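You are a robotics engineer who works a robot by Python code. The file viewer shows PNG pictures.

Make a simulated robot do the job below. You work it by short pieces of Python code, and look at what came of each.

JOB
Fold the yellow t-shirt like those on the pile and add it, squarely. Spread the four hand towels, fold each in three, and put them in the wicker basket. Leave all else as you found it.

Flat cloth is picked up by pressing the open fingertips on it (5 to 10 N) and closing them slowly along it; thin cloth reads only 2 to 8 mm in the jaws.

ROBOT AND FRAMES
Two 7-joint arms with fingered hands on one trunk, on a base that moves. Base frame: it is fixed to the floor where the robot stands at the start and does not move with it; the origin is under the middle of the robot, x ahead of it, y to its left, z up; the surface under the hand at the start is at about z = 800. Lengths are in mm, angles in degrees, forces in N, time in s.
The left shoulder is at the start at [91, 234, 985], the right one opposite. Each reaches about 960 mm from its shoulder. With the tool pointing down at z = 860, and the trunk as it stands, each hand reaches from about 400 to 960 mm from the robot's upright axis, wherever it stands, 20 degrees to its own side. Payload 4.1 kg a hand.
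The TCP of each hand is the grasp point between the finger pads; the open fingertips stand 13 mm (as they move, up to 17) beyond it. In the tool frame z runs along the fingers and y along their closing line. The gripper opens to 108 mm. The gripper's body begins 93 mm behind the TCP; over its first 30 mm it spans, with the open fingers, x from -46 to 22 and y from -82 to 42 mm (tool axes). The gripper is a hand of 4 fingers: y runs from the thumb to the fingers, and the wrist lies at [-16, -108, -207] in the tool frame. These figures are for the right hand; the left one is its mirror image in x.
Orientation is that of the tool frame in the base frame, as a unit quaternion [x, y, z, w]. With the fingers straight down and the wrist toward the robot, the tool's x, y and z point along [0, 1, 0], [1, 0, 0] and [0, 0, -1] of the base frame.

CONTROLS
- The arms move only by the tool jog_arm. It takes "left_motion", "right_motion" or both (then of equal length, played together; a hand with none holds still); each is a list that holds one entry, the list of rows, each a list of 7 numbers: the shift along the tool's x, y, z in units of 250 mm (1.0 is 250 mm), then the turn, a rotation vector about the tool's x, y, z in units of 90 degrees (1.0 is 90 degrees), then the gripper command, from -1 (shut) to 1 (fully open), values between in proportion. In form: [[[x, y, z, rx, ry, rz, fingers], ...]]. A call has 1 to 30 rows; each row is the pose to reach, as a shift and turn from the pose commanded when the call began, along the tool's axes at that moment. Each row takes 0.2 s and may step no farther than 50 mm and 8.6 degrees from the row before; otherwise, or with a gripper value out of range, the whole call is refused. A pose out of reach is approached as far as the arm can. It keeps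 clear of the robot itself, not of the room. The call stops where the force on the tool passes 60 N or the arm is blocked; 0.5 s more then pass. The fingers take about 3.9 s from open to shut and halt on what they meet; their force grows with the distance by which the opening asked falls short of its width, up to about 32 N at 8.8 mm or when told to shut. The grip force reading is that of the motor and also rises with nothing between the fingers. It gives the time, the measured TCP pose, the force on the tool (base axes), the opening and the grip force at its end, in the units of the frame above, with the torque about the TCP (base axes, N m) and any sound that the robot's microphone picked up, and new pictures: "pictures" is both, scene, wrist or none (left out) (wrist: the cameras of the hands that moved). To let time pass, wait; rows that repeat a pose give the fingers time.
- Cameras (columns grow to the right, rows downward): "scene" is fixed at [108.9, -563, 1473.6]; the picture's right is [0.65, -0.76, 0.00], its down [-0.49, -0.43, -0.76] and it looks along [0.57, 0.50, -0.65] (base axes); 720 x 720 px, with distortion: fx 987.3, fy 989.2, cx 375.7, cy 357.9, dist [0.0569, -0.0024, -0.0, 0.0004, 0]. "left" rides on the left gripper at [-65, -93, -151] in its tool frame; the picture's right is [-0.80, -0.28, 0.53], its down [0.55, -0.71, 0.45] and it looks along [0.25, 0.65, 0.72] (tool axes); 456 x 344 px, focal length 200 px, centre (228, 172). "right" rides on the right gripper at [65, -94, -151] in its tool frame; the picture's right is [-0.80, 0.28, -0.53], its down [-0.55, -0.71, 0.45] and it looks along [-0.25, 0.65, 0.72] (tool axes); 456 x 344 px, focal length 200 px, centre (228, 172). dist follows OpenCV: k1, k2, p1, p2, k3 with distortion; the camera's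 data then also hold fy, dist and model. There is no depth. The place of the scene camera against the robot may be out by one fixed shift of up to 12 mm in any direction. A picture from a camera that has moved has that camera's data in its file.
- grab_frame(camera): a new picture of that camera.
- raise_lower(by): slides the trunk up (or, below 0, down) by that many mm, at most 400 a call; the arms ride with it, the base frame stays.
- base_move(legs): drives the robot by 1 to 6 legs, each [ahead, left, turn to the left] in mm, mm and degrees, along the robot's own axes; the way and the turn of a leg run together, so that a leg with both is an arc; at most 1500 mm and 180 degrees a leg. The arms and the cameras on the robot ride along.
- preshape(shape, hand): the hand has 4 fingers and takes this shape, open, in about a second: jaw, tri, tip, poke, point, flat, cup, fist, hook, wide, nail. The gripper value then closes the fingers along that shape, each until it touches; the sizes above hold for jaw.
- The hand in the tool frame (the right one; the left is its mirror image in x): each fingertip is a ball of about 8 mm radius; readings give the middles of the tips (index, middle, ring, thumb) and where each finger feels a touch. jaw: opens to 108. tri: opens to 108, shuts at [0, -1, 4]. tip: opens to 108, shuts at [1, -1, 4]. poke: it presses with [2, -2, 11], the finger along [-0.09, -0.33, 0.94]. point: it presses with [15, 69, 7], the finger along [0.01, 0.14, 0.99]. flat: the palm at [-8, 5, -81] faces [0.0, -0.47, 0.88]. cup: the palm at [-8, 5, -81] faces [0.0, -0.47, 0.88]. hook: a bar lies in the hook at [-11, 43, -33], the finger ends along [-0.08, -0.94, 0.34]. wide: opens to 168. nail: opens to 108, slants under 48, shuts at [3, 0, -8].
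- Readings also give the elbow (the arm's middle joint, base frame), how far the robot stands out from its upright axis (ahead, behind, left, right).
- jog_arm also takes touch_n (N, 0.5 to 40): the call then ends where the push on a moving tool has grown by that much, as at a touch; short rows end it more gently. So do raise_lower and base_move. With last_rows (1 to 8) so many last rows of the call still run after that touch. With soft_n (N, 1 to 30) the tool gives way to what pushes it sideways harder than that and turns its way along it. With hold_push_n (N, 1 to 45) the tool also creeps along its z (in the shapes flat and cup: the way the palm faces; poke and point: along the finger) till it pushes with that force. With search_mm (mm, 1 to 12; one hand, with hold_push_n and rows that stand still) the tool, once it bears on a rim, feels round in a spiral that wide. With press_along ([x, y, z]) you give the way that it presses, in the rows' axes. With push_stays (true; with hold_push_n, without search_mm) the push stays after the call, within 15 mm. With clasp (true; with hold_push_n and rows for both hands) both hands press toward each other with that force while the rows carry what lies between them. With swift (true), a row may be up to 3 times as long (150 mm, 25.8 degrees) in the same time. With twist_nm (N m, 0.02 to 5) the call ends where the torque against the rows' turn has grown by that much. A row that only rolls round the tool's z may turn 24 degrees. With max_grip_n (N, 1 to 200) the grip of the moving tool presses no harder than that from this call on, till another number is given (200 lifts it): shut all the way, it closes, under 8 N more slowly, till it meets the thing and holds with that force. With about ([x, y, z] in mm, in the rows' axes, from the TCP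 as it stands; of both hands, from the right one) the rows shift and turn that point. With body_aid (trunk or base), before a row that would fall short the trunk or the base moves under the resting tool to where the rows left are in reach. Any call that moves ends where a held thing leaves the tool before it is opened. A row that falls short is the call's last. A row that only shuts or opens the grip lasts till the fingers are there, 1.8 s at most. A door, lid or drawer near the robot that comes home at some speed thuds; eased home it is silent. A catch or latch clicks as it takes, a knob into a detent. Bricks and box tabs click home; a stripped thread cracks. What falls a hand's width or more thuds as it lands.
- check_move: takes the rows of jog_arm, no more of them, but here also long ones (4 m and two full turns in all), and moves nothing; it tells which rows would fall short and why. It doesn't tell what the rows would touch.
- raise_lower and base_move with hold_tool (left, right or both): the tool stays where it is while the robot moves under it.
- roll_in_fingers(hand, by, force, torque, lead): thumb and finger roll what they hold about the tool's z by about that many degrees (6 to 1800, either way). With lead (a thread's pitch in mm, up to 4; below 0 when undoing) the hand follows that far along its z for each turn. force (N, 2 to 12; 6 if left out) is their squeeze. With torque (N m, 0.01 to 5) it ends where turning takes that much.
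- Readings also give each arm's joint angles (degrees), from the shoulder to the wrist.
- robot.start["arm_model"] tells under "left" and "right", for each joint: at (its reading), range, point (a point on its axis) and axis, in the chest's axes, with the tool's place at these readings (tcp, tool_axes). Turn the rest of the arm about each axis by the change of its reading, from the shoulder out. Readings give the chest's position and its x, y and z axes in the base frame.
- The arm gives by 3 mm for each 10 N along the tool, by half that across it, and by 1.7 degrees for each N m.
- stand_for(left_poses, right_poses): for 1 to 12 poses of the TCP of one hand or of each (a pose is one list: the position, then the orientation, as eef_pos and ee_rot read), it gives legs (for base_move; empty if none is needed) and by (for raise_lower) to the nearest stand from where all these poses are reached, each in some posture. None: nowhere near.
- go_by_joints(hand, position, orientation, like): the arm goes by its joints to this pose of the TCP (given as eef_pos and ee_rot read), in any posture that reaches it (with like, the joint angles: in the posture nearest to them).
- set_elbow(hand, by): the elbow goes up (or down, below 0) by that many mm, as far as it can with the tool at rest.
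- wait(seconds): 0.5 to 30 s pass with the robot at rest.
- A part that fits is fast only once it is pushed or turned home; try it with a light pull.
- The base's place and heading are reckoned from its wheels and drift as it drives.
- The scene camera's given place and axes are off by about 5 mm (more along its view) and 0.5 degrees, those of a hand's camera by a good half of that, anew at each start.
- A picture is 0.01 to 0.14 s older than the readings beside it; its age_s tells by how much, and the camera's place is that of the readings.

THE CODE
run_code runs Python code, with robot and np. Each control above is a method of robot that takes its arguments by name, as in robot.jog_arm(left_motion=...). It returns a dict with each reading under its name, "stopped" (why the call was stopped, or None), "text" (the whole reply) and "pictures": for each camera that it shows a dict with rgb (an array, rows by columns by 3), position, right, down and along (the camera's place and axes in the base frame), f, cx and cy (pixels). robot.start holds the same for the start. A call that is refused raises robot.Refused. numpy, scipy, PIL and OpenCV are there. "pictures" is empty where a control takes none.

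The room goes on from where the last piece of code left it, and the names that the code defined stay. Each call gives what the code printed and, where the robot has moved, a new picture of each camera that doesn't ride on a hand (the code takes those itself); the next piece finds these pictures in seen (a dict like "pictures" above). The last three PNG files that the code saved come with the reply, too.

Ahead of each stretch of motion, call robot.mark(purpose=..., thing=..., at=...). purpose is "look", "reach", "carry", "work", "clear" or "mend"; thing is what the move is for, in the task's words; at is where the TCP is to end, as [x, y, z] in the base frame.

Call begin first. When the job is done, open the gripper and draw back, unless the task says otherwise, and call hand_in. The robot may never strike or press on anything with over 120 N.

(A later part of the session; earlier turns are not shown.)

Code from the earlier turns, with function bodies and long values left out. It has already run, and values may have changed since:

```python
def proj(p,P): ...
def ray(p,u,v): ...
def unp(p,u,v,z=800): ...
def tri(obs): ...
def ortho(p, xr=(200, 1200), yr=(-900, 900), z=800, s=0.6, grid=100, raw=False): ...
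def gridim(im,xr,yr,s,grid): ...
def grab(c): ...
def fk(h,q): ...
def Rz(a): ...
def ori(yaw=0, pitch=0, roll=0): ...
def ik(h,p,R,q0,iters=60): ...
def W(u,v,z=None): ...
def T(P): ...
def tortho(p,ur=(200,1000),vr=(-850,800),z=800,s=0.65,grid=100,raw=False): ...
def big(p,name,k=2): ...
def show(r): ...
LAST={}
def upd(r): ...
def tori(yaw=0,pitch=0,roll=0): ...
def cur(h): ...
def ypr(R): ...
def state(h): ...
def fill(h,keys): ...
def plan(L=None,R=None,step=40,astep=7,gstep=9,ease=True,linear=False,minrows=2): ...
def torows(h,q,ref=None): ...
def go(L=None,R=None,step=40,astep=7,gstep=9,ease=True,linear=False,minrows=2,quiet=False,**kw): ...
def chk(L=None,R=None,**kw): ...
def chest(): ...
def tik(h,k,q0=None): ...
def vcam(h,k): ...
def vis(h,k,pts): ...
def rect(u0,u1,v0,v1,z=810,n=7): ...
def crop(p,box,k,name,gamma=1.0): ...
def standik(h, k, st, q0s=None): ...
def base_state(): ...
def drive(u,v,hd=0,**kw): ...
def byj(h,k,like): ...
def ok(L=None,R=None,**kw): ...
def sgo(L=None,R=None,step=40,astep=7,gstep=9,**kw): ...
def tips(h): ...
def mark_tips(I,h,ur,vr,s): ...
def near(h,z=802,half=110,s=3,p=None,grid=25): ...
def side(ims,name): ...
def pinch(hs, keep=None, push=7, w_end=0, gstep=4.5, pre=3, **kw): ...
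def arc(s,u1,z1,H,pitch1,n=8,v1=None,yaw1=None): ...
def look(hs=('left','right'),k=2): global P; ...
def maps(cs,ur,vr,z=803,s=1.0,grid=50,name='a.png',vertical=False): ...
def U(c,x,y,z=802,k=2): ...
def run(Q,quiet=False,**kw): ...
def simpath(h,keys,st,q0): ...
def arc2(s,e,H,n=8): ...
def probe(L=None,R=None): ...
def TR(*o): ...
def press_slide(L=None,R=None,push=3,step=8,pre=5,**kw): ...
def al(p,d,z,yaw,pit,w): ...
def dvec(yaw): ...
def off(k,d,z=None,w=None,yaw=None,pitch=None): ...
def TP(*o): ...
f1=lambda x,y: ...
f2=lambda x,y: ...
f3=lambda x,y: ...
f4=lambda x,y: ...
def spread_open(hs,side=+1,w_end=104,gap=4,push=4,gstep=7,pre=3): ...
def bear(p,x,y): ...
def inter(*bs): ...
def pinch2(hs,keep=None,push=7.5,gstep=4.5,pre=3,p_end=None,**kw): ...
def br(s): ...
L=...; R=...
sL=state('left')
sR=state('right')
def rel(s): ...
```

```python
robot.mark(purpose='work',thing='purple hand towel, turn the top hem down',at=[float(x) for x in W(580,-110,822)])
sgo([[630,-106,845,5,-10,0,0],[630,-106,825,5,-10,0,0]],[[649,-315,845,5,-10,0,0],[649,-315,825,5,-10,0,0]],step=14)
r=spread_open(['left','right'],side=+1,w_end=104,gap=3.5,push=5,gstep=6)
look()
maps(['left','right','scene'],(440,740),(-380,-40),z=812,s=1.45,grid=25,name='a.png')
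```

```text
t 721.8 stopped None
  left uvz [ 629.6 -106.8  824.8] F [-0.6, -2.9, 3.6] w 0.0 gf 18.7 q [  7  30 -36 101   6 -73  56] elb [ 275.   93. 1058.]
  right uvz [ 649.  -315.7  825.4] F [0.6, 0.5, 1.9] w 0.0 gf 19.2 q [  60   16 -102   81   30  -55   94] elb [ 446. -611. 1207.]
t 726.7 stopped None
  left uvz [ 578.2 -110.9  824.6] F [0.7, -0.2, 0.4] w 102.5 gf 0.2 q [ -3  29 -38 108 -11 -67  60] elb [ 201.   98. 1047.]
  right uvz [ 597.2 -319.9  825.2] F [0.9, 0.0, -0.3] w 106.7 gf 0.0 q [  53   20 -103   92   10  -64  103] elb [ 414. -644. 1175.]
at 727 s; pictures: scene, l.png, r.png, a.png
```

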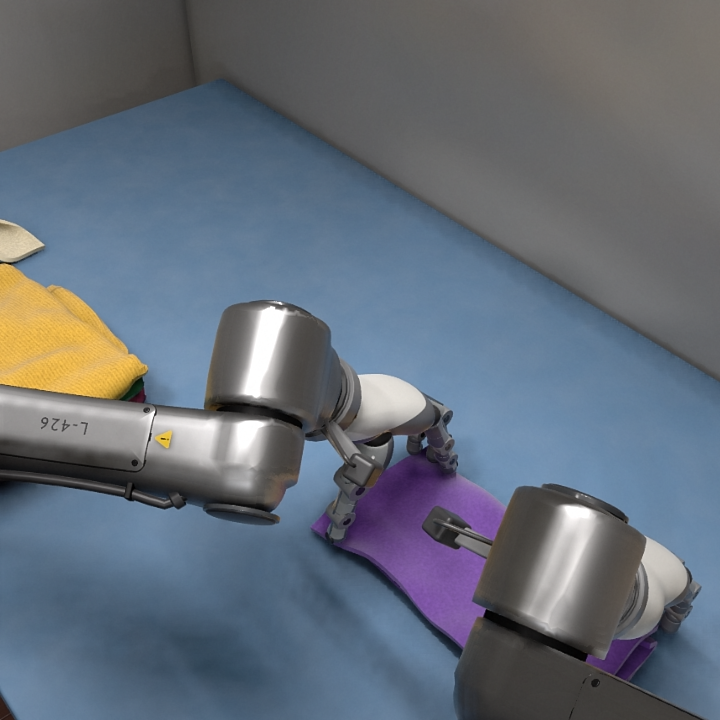

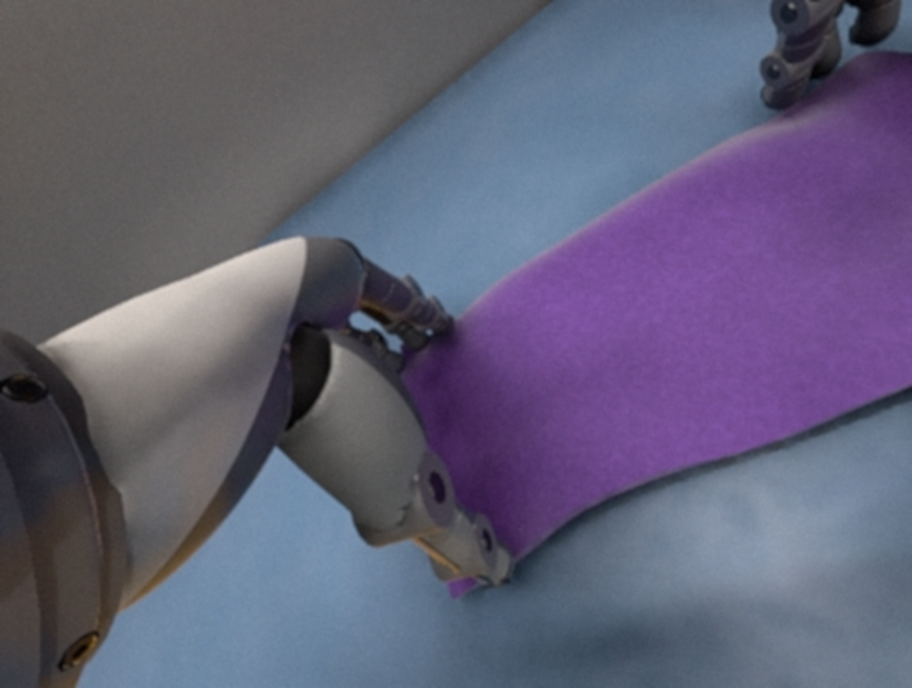

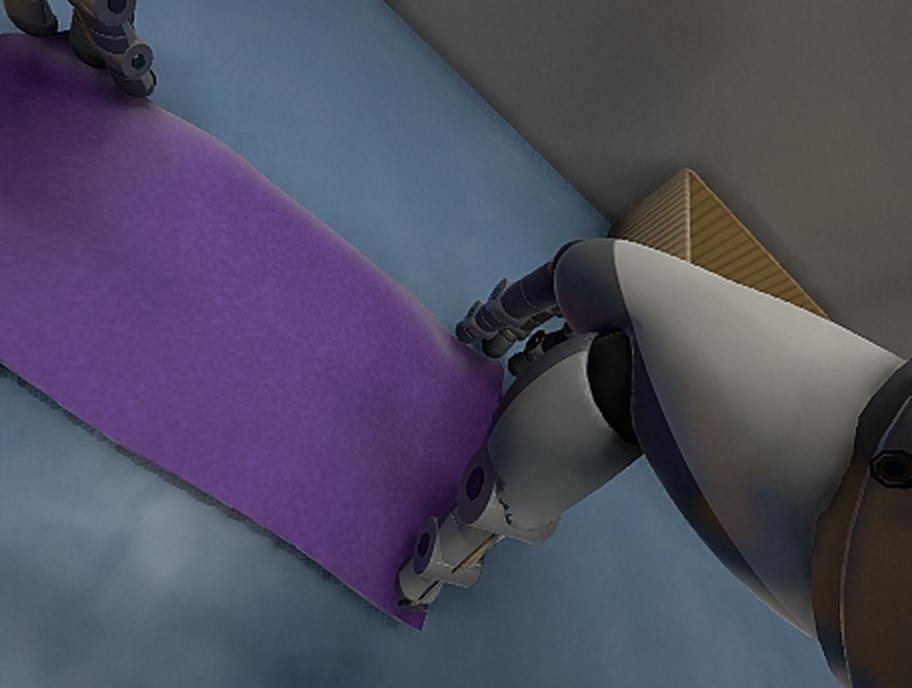

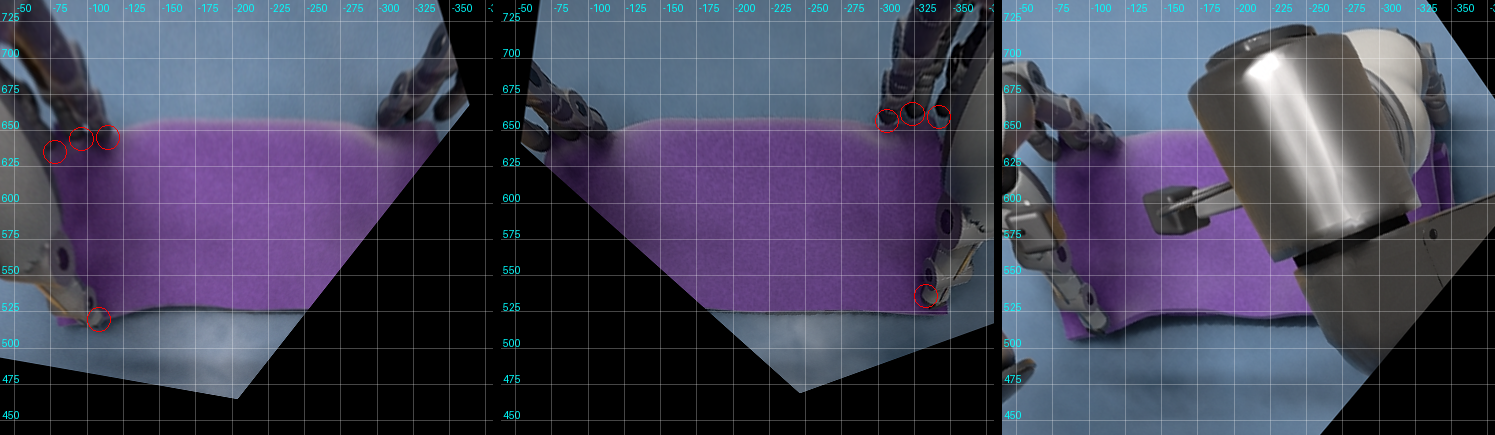

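```python
robot.mark(purpose='reach',thing='folded purple hand towel, near edge',at=[float(x) for x in W(548,-116,821)])
L=[[577,-111,848,4,0,0,100],[556,-114,856,2,6,0,76],[545,-116,850,1,9,0,60]]
R=[[596,-319,848,4,0,0,100],[566,-311,856,2,6,0,76],[550,-306,850,1,9,0,60]]
sgo(L,R,step=22,gstep=9)
look()
maps(['left','right','scene'],(440,740),(-380,-40),z=814,s=1.45,grid=25,name='a.png')
```

```text
t 728.6 stopped None
  left uvz [ 544.9 -115.8  853.2] F [0.0, -0.8, -0.4] w 56.0 gf 0.1 q [-12  29 -39 114 -25 -60  63] elb [ 144.  110. 1053.]
  right uvz [ 549.9 -306.   851.9] F [1.0, 0.8, -0.1] w 56.6 gf 0.1 q [  48   20 -105  100   -6  -79  112] elb [ 389. -646. 1146.]
at 729 s; pictures: scene, l.png, r.png, a.png
```

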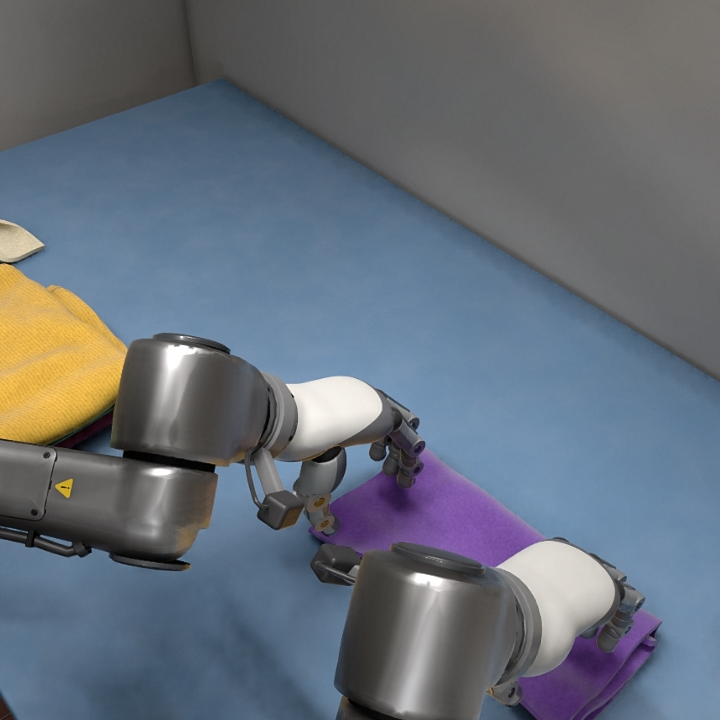

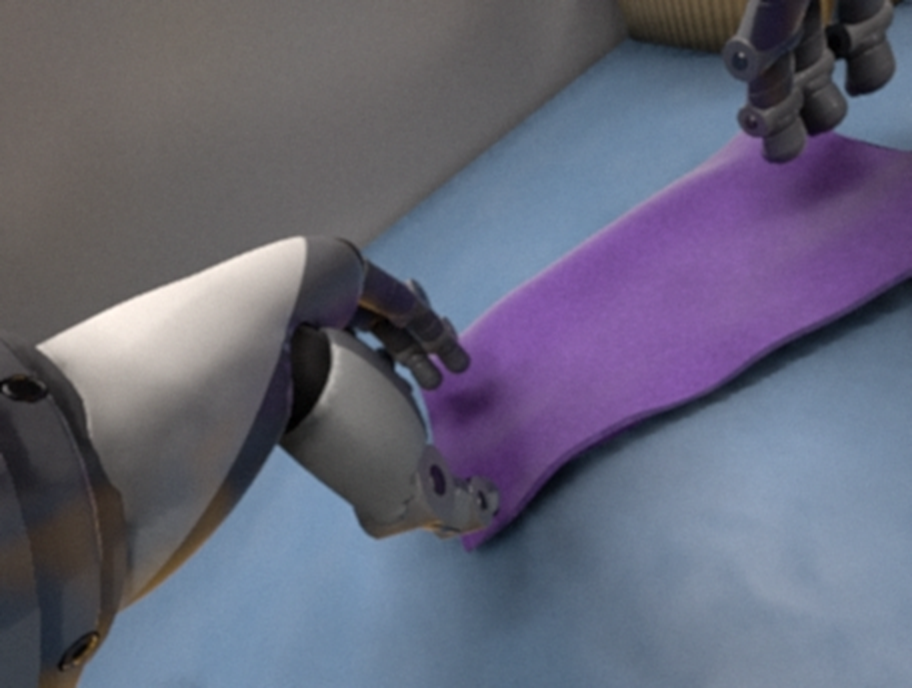

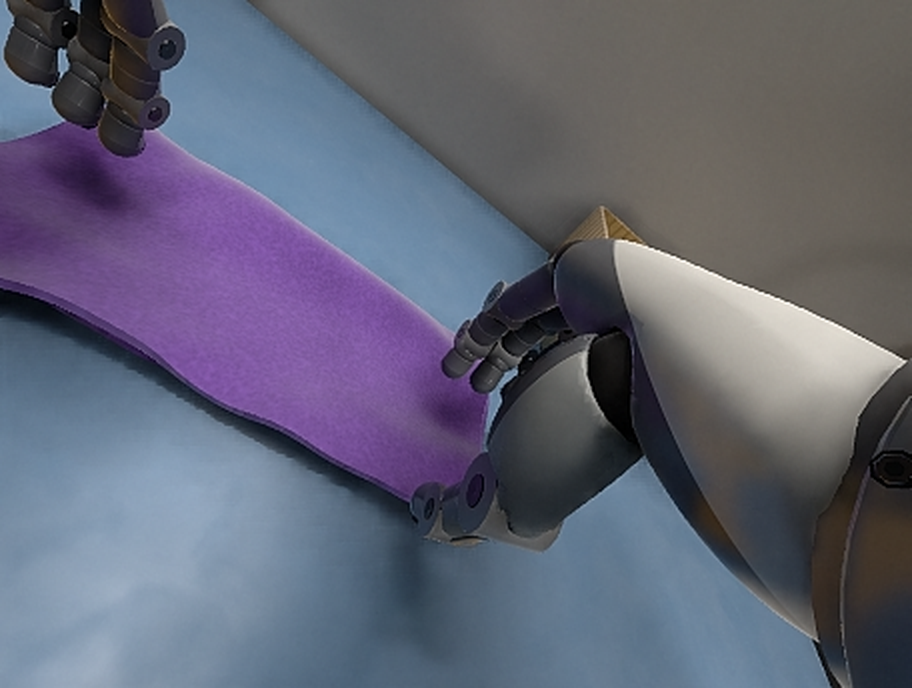

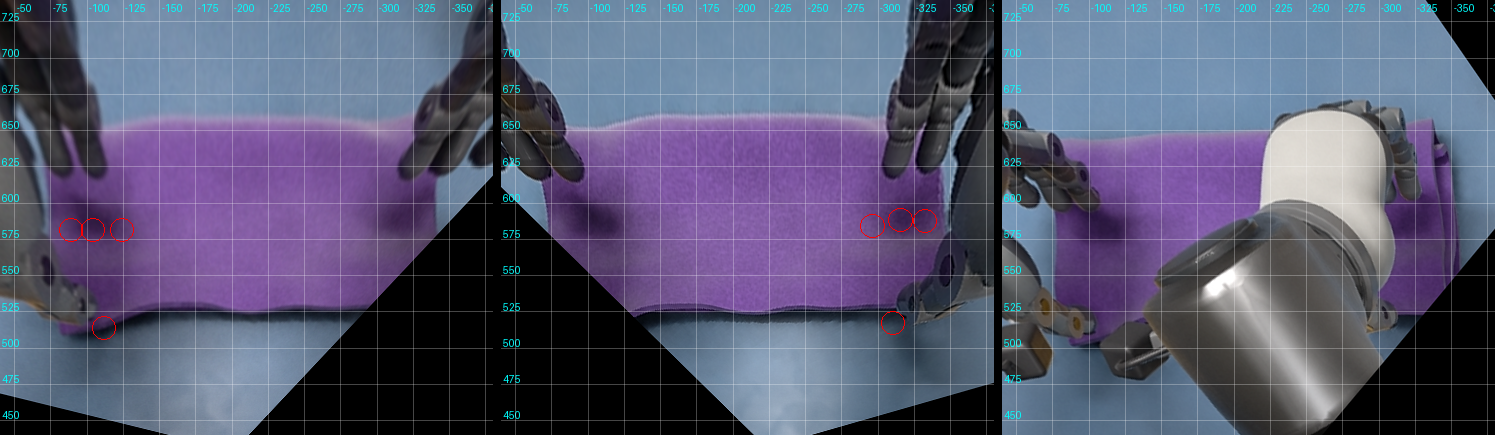

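```python
sgo([[545,-117,821,1,9,0,60]],[[552,-305,821,1,9,0,60]],step=15)
r=pinch(['left','right'],keep={'left':0.8,'right':0.8},push=8,max_grip_n=20)
if min(LAST['left_grip_width'],LAST['right_grip_width'])>12:
    robot.mark(purpose='carry',thing='folded purple hand towel, to the basket',at=[float(x) for x in W(793,-466,869)])
    sL=state('left'); sR=state('right')
    sgo([off(sL,5,z=850),off(sL,25,z=925,pitch=4)],[off(sR,5,z=850),off(sR,25,z=925,pitch=4)],step=16)
look()
```

```text
t 730.0 stopped None
  left uvz [ 545.2 -117.4  820.9] F [-0.3, -1.2, 0.9] w 59.4 gf 0.0 q [-12  28 -39 108 -28 -54  66] elb [ 140.  101. 1050.]
  right uvz [ 552.  -305.5  821.6] F [-0.2, 1.8, 0.6] w 59.6 gf 0.1 q [  47   18 -107   94   -7  -76  113] elb [ 383. -635. 1137.]
t 734.2 stopped None
  left uvz [ 568.3 -117.3  817.3] F [-3.4, -0.7, 7.1] w 17.1 gf 20.1 q [ -9  27 -38 105 -26 -53  65] elb [ 159.   96. 1046.]
  right uvz [ 574.3 -303.9  817.9] F [-3.3, 2.7, 7.3] w 14.0 gf 20.2 q [  48   17 -105   90   -6  -72  112] elb [ 387. -630. 1138.]
['left_fingertips: [[-8.0, 13.9, 3.2], [8.9, 17.1, 4.4], [26.7, 12.6, 1.0], [-0.8, -8.8, 1.2]]', 'right_fingertips: [[6.8, 12.7, 4.8], [-10.2, 13.3, 3.4], [-27.4, 10.6, 0.7], [1.0, -7.6, 1.2]]']
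t 736.4 stopped None
  left uvz [ 593.5 -116.3  925.6] F [0.5, -1.9, -0.3] w 14.8 gf 19.6 q [ -1  32 -35 122  -7 -76  56] elb [ 221.  119. 1060.]
  right uvz [ 599.6 -304.   926.6] F [-0.6, 0.1, -1.4] w 8.7 gf 19.8 q [ 57  22 -97 106  10 -80 104] elb [ 429. -650. 1198.]
at 736 s; pictures: scene, l.png, r.png
```

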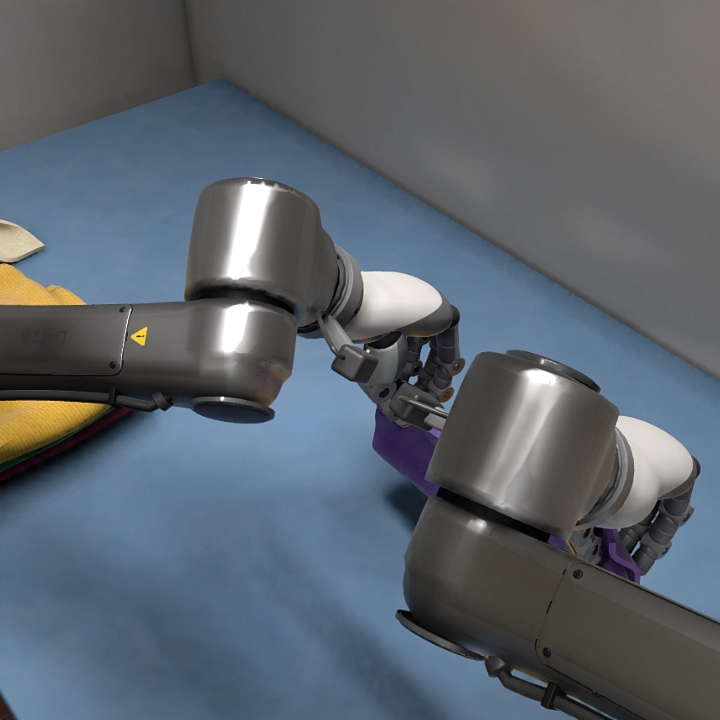

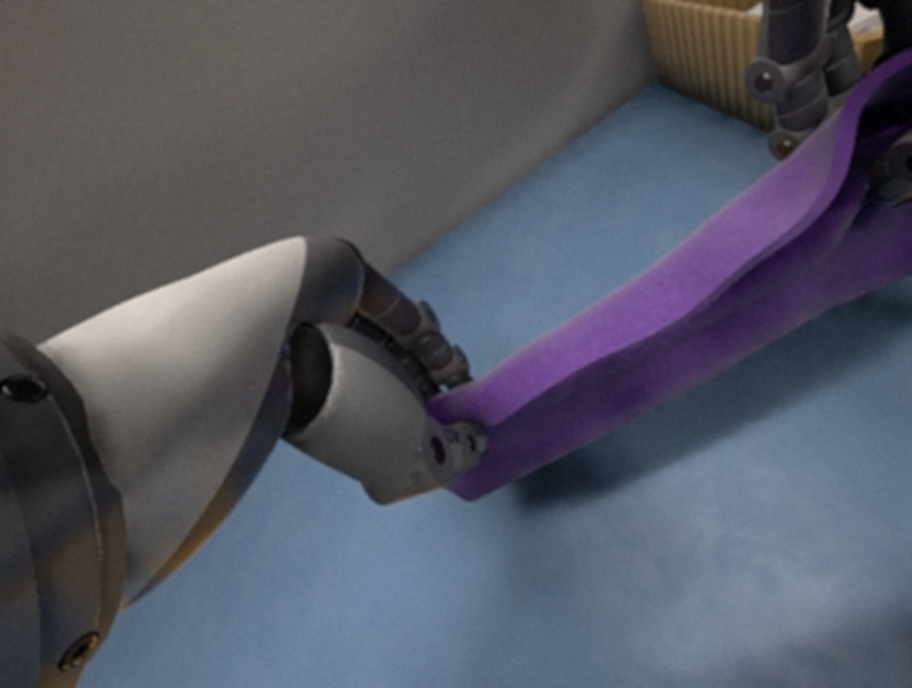

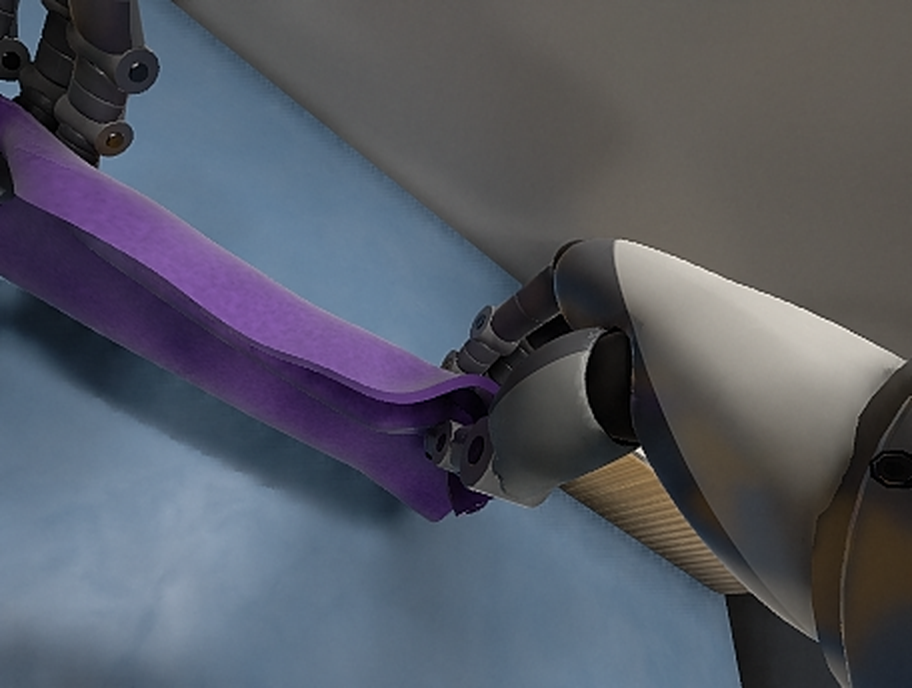

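```python
print(TR(('left',470,500),('right',0,280)))
Lp=[[620,-200,1000,-3,2,0,0],[690,-400,1022,-11,0,0,0],[790,-465,1022,-14,0,0,0],[846,-465,965,-14,0,0,0],[862,-465,936,-14,0,0,0]]
Rp=[[622,-388,1000,3,2,0,0],[690,-588,1022,8,0,0,0],[790,-652,1022,10,0,0,0],[846,-652,965,10,0,0,0],[862,-652,936,10,0,0,0]]
fin=[(851,917),(817,887),(793,869)]
simpath('right',Rp+[[u,-652,z,10,0,0,0] for u,z in fin]+[[750,-652,876,10,-11,0,0],[740,-652,950,10,-11,0,0]],base_state(),LAST['right_joint angles'])
simpath('left',Lp+[[u,-465,z,-14,0,0,0] for u,z in fin]+[[750,-465,876,-14,-11,0,0]],base_state(),LAST['left_joint angles'])
print(ok(Lp+[[u,-465,z,-14,0,0,0] for u,z in fin],Rp+[[u,-652,z,10,0,0,0] for u,z in fin],step=35))
```

```text
(array([668.,   9., 674.]), array([7.6, 7.6]))
   right [ 622 -388 1000    3    2    0    0] [ 62  37 -92 116  19 -75  97] 0 [ 422. -733. 1267.]
   right [ 690 -588 1022    8    0    0    0] [ 65  60 -92 109  32 -44  76] 0 [ 355. -838. 1353.]
   right [ 790 -652 1022   10    0    0    0] [ 73  54 -98  85  54 -29  55] 0 [ 397. -804. 1373.]
   right [ 846 -652  965   10    0    0    0] [  72   40 -102   62   71  -21   40] 0 [ 442. -737. 1333.]
   right [ 862 -652  936   10    0    0    0] [  70   33 -101   50   84  -20   26] 0 [ 455. -700. 1305.]
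   right [ 851 -652  917   10    0    0    0] [  69   33 -102   51   80  -18   29] 0 [ 450. -704. 1296.]
   right [ 817 -652  887   10    0    0    0] [  64   37 -101   58   60  -17   46] 0 [ 426. -732. 1276.]
   right [ 793 -652  869   10    0    0    0] [ 59  39 -96  62  49 -18  52] 0 [ 406. -750. 1258.]
   right [ 750 -652  876   10  -11    0    0] [  66   42 -104   70   65  -26   45] 0 [ 419. -757. 1300.]
   right [ 740 -652  950   10  -11    0    0] [  71   50 -103   84   64  -32   49] 0 [ 407. -790. 1355.]
   left [ 620 -200 1000   -3    2    0    0] [ 14  26 -39 124  -2 -93  53] 0 [ 313.   58. 1057.]
   left [ 690 -400 1022  -11    0    0    0] [ 36   8 -46  97   2 -92  54] 0 [ 422. -100. 1097.]
   left [ 790 -465 1022  -14    0    0    0] [ 51   2 -44  68  10 -76  51] 0 [ 475. -168. 1165.]
   left [ 846 -465  965  -14    0    0    0] [ 58  -2 -46  43  14 -57  49] 0 [ 485. -206. 1198.]
   left [ 862 -465  936  -14    0    0    0] [ 63  -7 -48  23  20 -45  47] 0 [ 481. -248. 1226.]
   left [ 851 -465  917  -14    0    0    0] [ 61  -7 -49  24  18 -44  48] 0 [ 475. -245. 1214.]
   left [ 817 -465  887  -14    0    0    0] [ 53  -5 -49  35  10 -49  53] 0 [ 459. -216. 1171.]
   left [ 793 -465  869  -14    0    0    0] [ 49  -4 -50  41   6 -51  55] 0 [ 446. -202. 1149.]
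   left [ 750 -465  876  -14  -11    0    0] [ 48  -5 -47  48  14 -64  49] 0 [ 445. -202. 1148.]
True
at 738 s; pictures: scene
```

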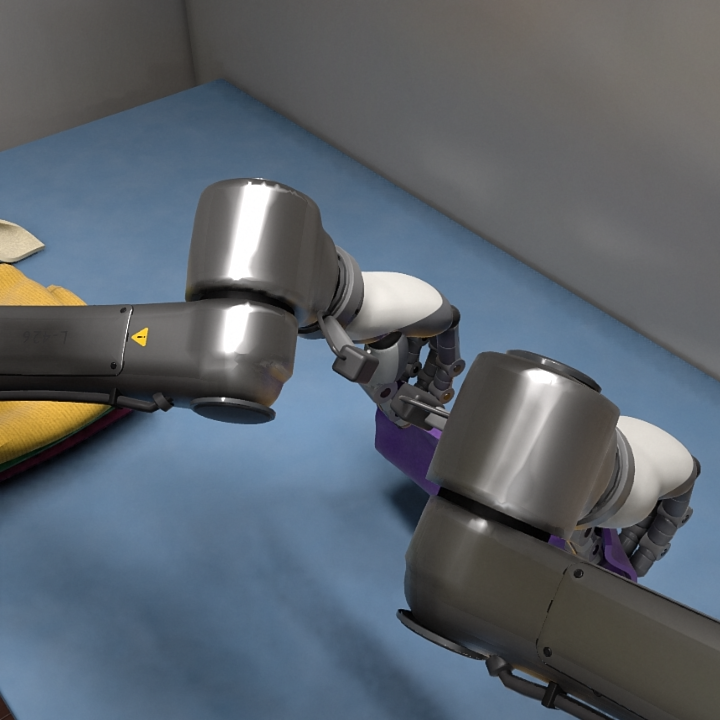

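```python
go(Lp[:3],Rp[:3],step=35)
look()
maps(['left','right'],(640,950),(-780,-360),z=842,s=1.6,grid=50,name='a.png')
```

```text
t 742.1 stopped None
  left uvz [ 790.3 -464.9 1020. ] F [-0.3, -3.5, -0.2] w 12.3 gf 19.9 q [ 54   8 -53  73  16 -76  58] elb [ 497. -142. 1179.]
  right uvz [ 792.3 -652.3 1019. ] F [1.6, 1.0, 0.3] w 5.9 gf 20.3 q [ 73  54 -98  87  52 -29  56] elb [ 396. -808. 1372.]
at 742 s; pictures: scene, l.png, r.png, a.png
```

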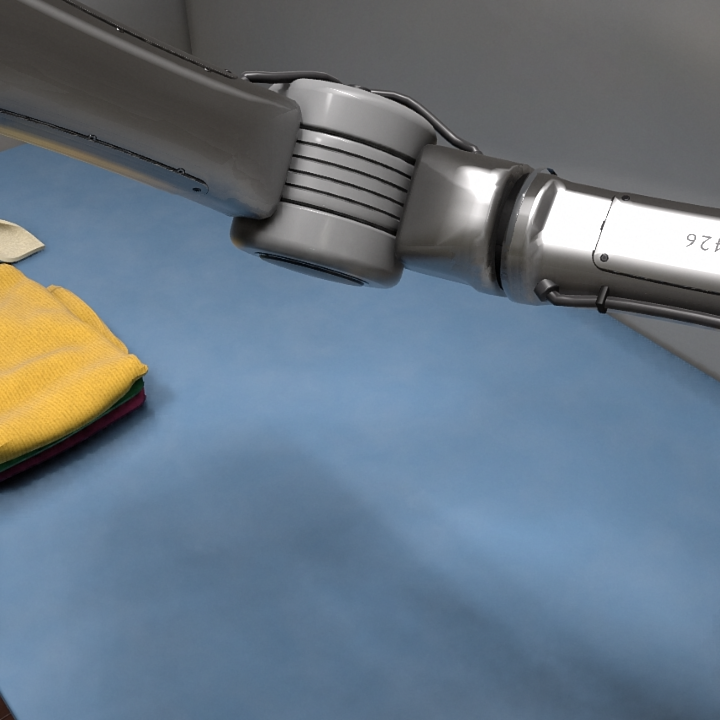

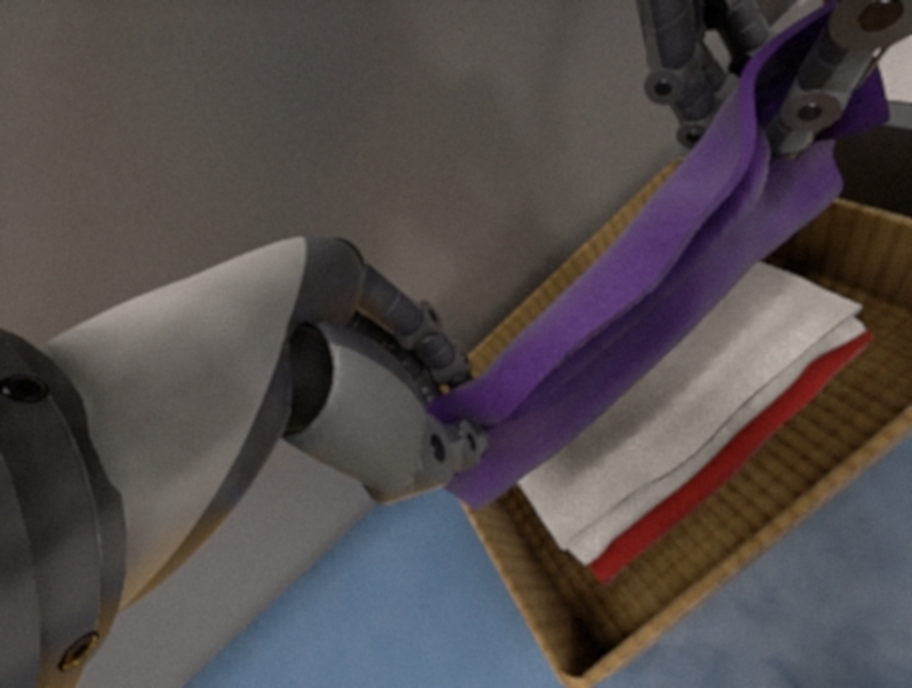

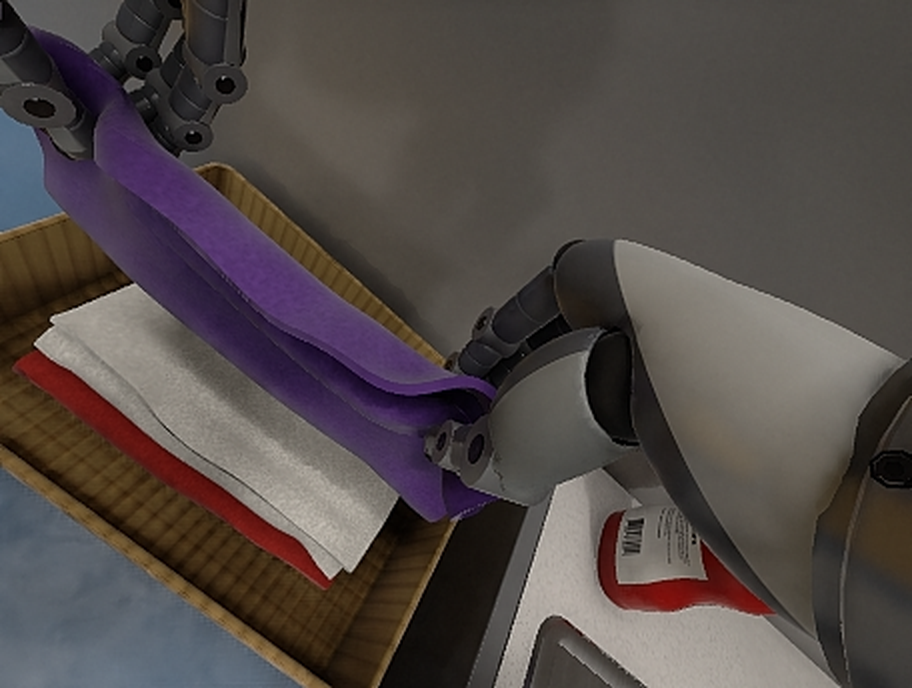

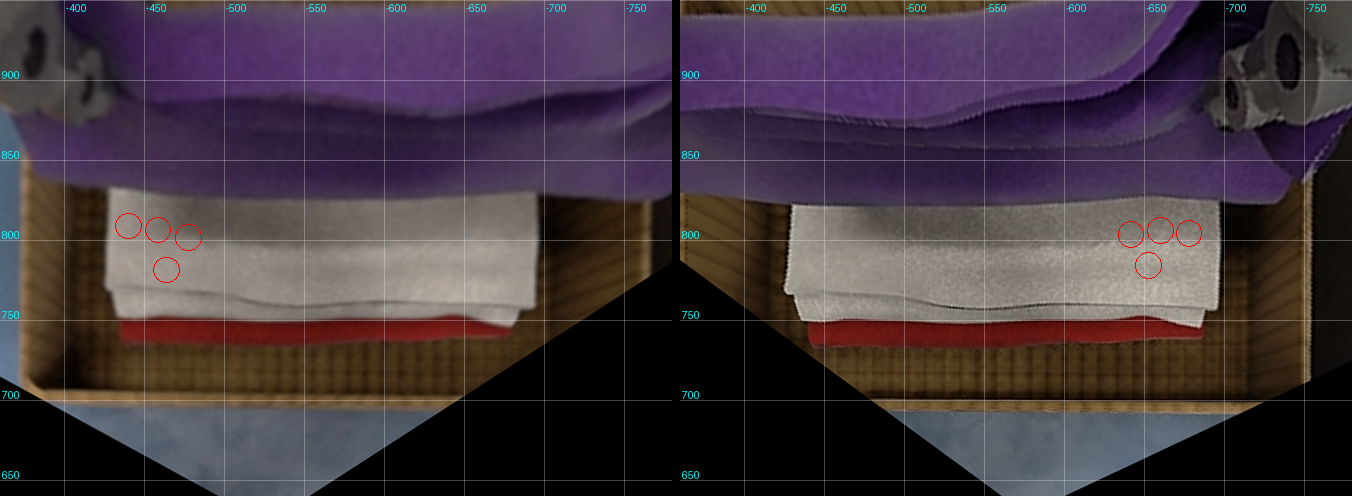

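```python
bl=TR(('left',475,506),('right',45,190)); brr=TR(('left',843,195),('right',430,520)); print(bl,brr)
path=[(848,970),(868,940),(857,920),(824,889),(797,870)]
L=[[u,-465,z,-14,0,0,0] for u,z in path]; R=[[u,-652,z,10,0,0,0] for u,z in path]
if ok(L,R,step=18): go(L,R,step=18)
look()
maps(['left','right'],(640,950),(-780,-360),z=852,s=1.6,grid=50,name='a.png')
```

```text
(array([ 787., -426.,  952.]), array([1.9, 1.9])) (array([ 785., -697.,  933.]), array([1.5, 1.5]))
t 746.2 stopped None
  left uvz [ 795.7 -465.4  871. ] F [1.1, -1.6, 0.0] w 12.3 gf 19.5 q [ 54   4 -71  49  19 -51  69] elb [ 482. -167. 1169.]
  right uvz [ 796.4 -651.9  870.9] F [0.9, 0.1, 0.4] w 5.9 gf 19.6 q [ 59  41 -94  65  46 -20  53] elb [ 403. -759. 1258.]
at 746 s; pictures: scene, l.png, r.png, a.png
```

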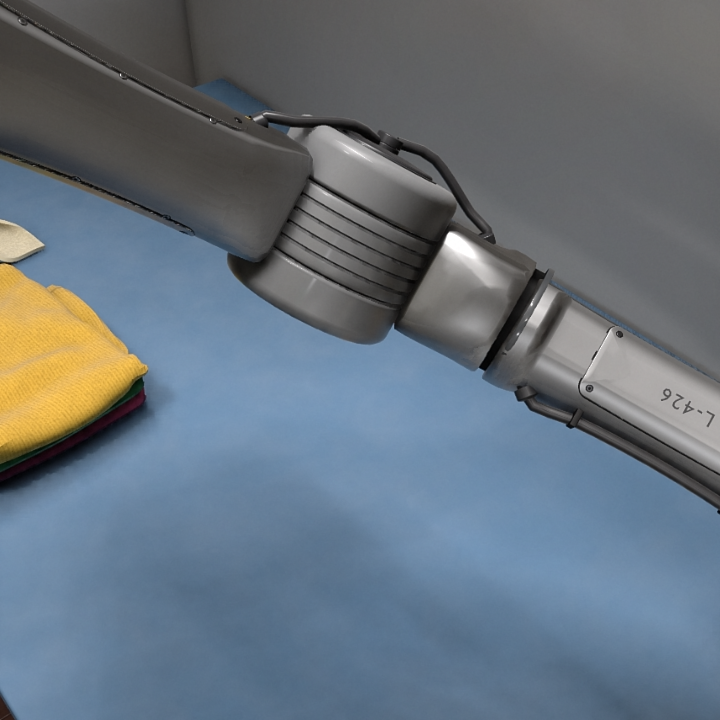

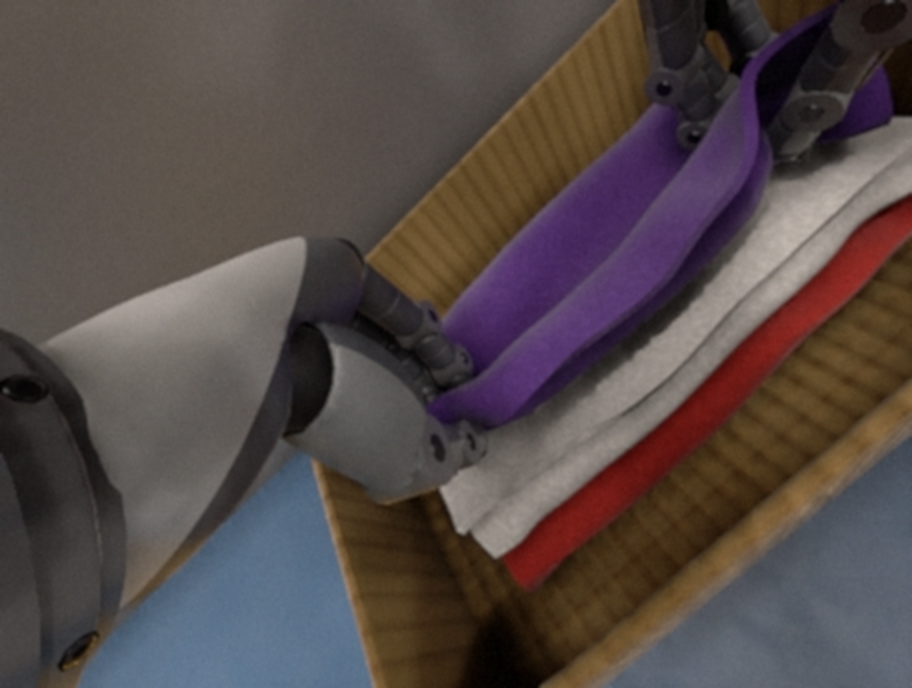

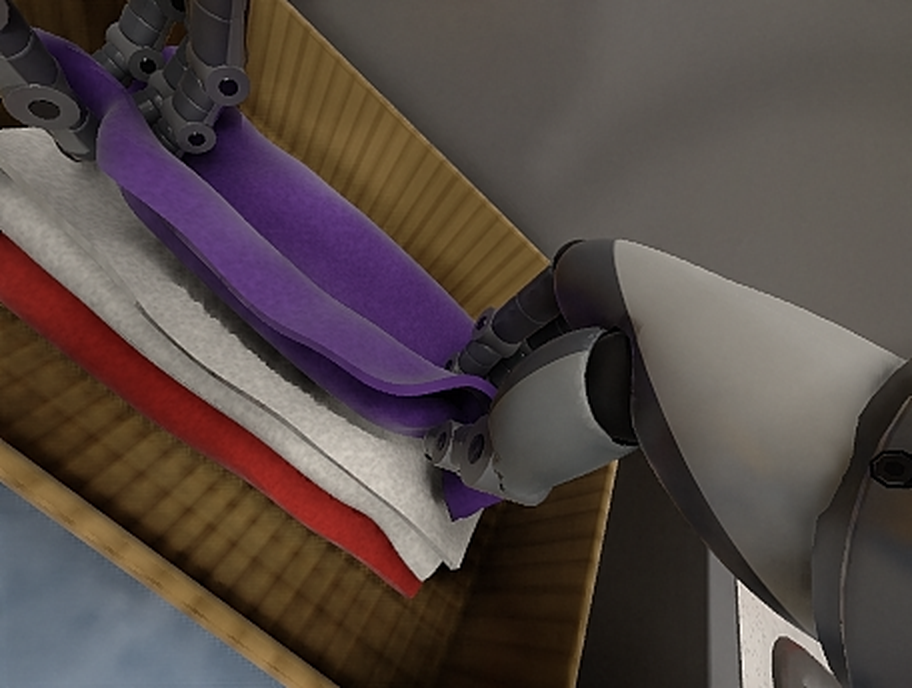

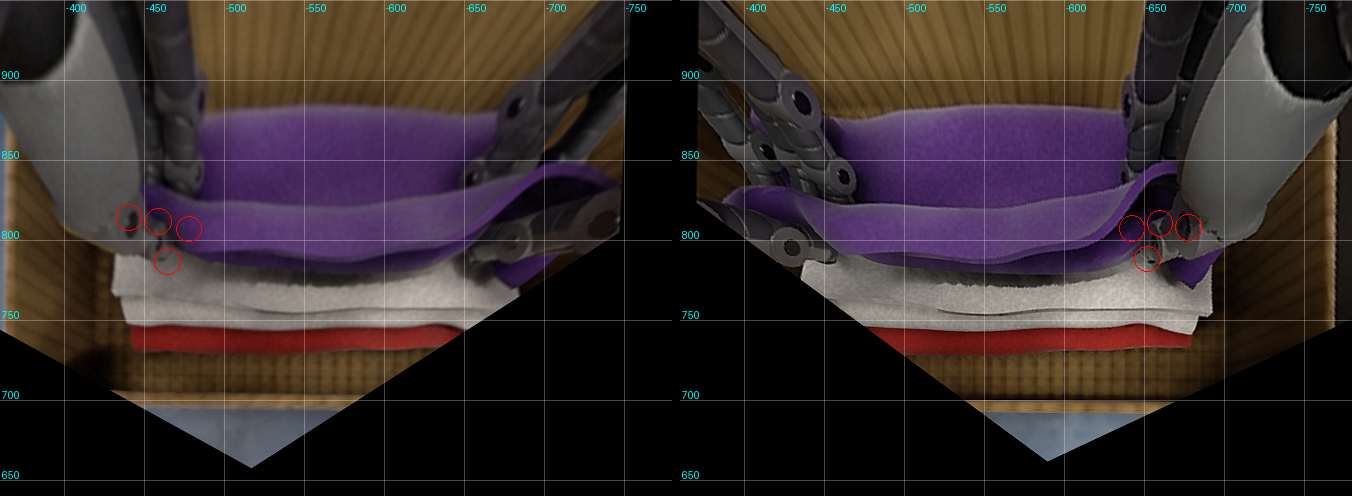

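```python
robot.mark(purpose='clear',thing='purple hand towel in the basket',at=[float(x) for x in W(730,-450,990)])
L=[[790,-465,870,-14,-1,0,22],[777,-465,872,-14,-4,0,40],[755,-464,877,-14,-11,0,36],[748,-463,915,-14,-11,0,36],[735,-450,990,-18,-8,0,44]]
R=[[790,-652,870,10,-1,0,22],[777,-652,872,10,-4,0,40],[755,-653,877,10,-11,0,36],[748,-652,915,10,-11,0,36],[735,-642,995,14,-8,0,44]]
sgo(L,R,step=[10,10,10,22,32] if False else 16,gstep=7)
look()
maps(['left','right'],(640,950),(-780,-360),z=858,s=1.6,grid=50,name='a.png')
```

```text
t 750.4 stopped None
  left uvz [ 734.9 -450.5  990.6] F [-0.3, -0.7, -1.0] w 42.6 gf 0.2 q [ 56  15 -64  82  30 -77  64] elb [ 515. -100. 1197.]
  right uvz [ 734.7 -641.4  995.2] F [-0.7, 1.4, 0.3] w 42.6 gf 0.0 q [  74   56 -102   94   59  -33   52] elb [ 392. -814. 1384.]
at 750 s; pictures: scene, l.png, r.png, a.png
```

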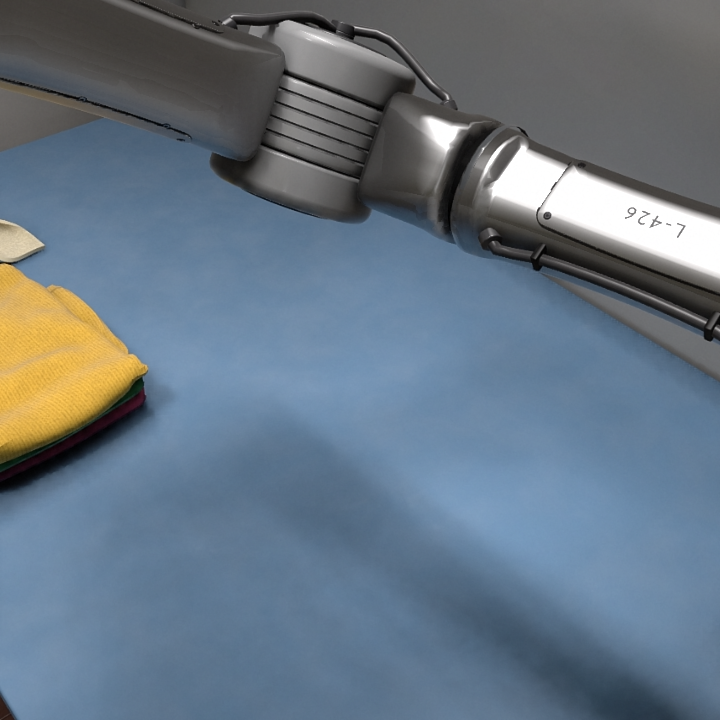

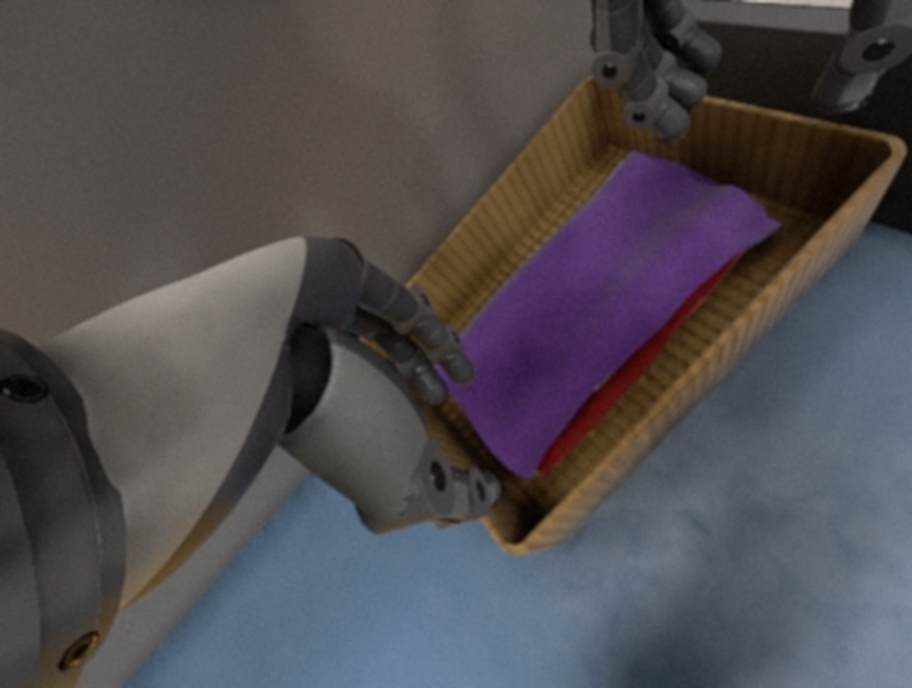

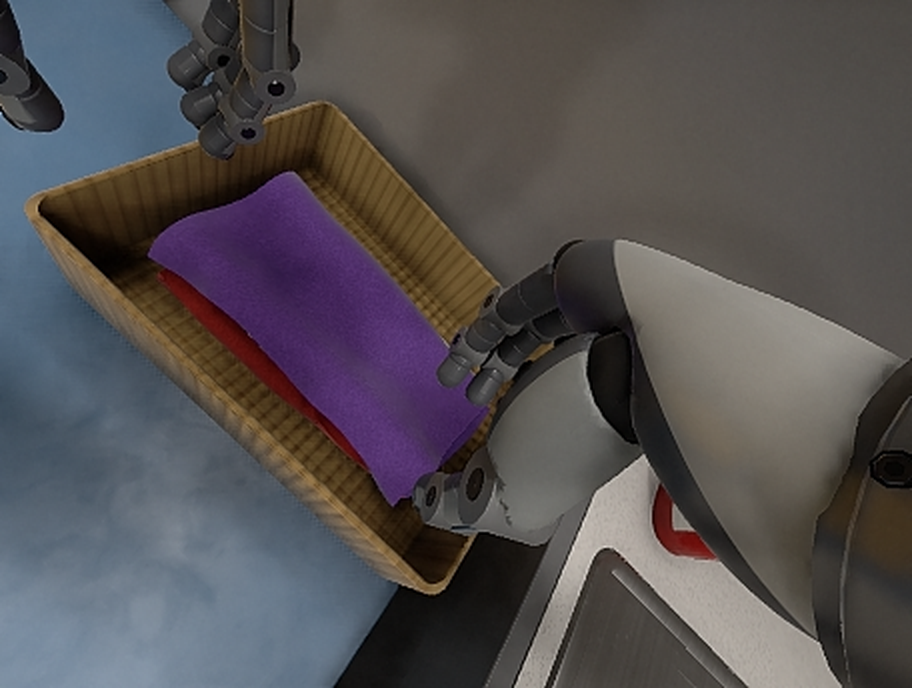

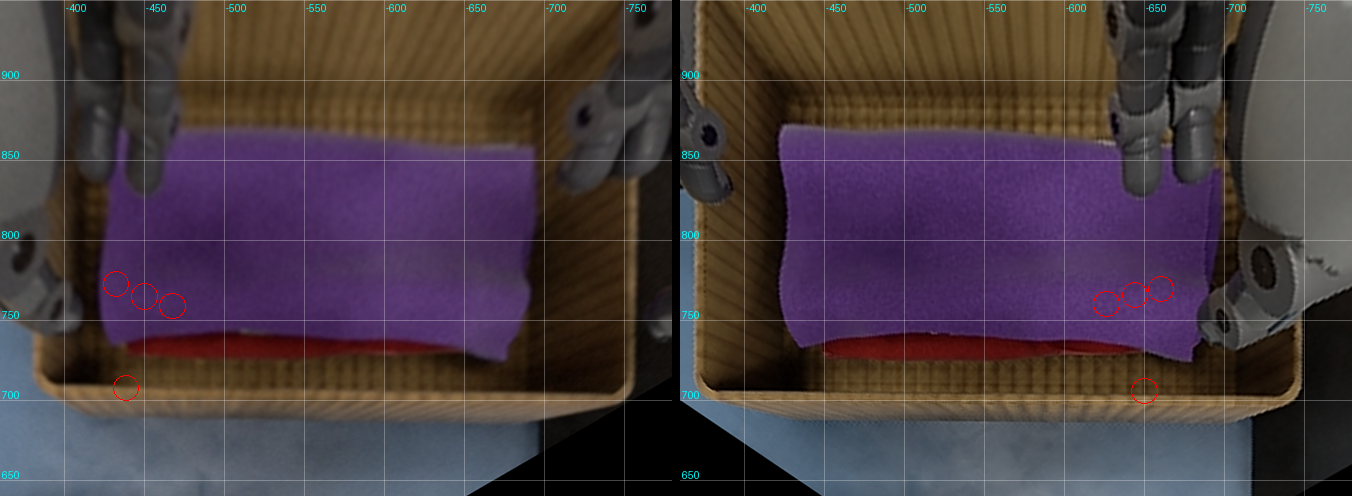

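```python
found=[]
def scan(name,o,d=0):
    if isinstance(o,dict):
        if 'rgb' in o and 'along' in o: found.append((name,o)); return
        if d<3:
            for k,v in list(o.items()): scan(f'{name}[{k!r}]',v,d+1)
    elif isinstance(o,(list,tuple)) and d<3 and len(o)<60:
        for i,v in enumerate(o): scan(f'{name}[{i}]',v,d+1)
for k,v in list(globals().items()):
    if k in('found','__builtins__'): continue
    scan(k,v)
scan('start',robot.start)
tgt=W(420,590,810); good=[]
seenid=set()
for n,p in found:
    if id(p['rgb']) in seenid: continue
    seenid.add(id(p['rgb']))
    d=tgt-np.array(p['position']); z=d@np.array(p['along'])
    if z<=0: continue
    x=p['cx']+p['f']*(d@np.array(p['right']))/z; y=p['cy']+p['f']*(d@np.array(p['down']))/z
    H,Wd=p['rgb'].shape[:2]
    if 0<x<Wd and 0<y<H: good.append((n,p)); print(n,T(p['position']).round(),round(x),round(y),round(np.linalg.norm(d)))
if good:
    ims=[tortho(p,(240,620),(400,740),z=808,s=1.4,grid=50) for n,p in good[:4]]
    side(ims,'a.png')
```

```text
SHELFPIC [ 467.  -70. 1249.] 275 115 795
PH['right'] [ 590. -561. 1407.] 130 173 1307
HANG_RED['right'] [ 599. -202. 1361.] 18 76 981
at 750 s; pictures: a.png
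```

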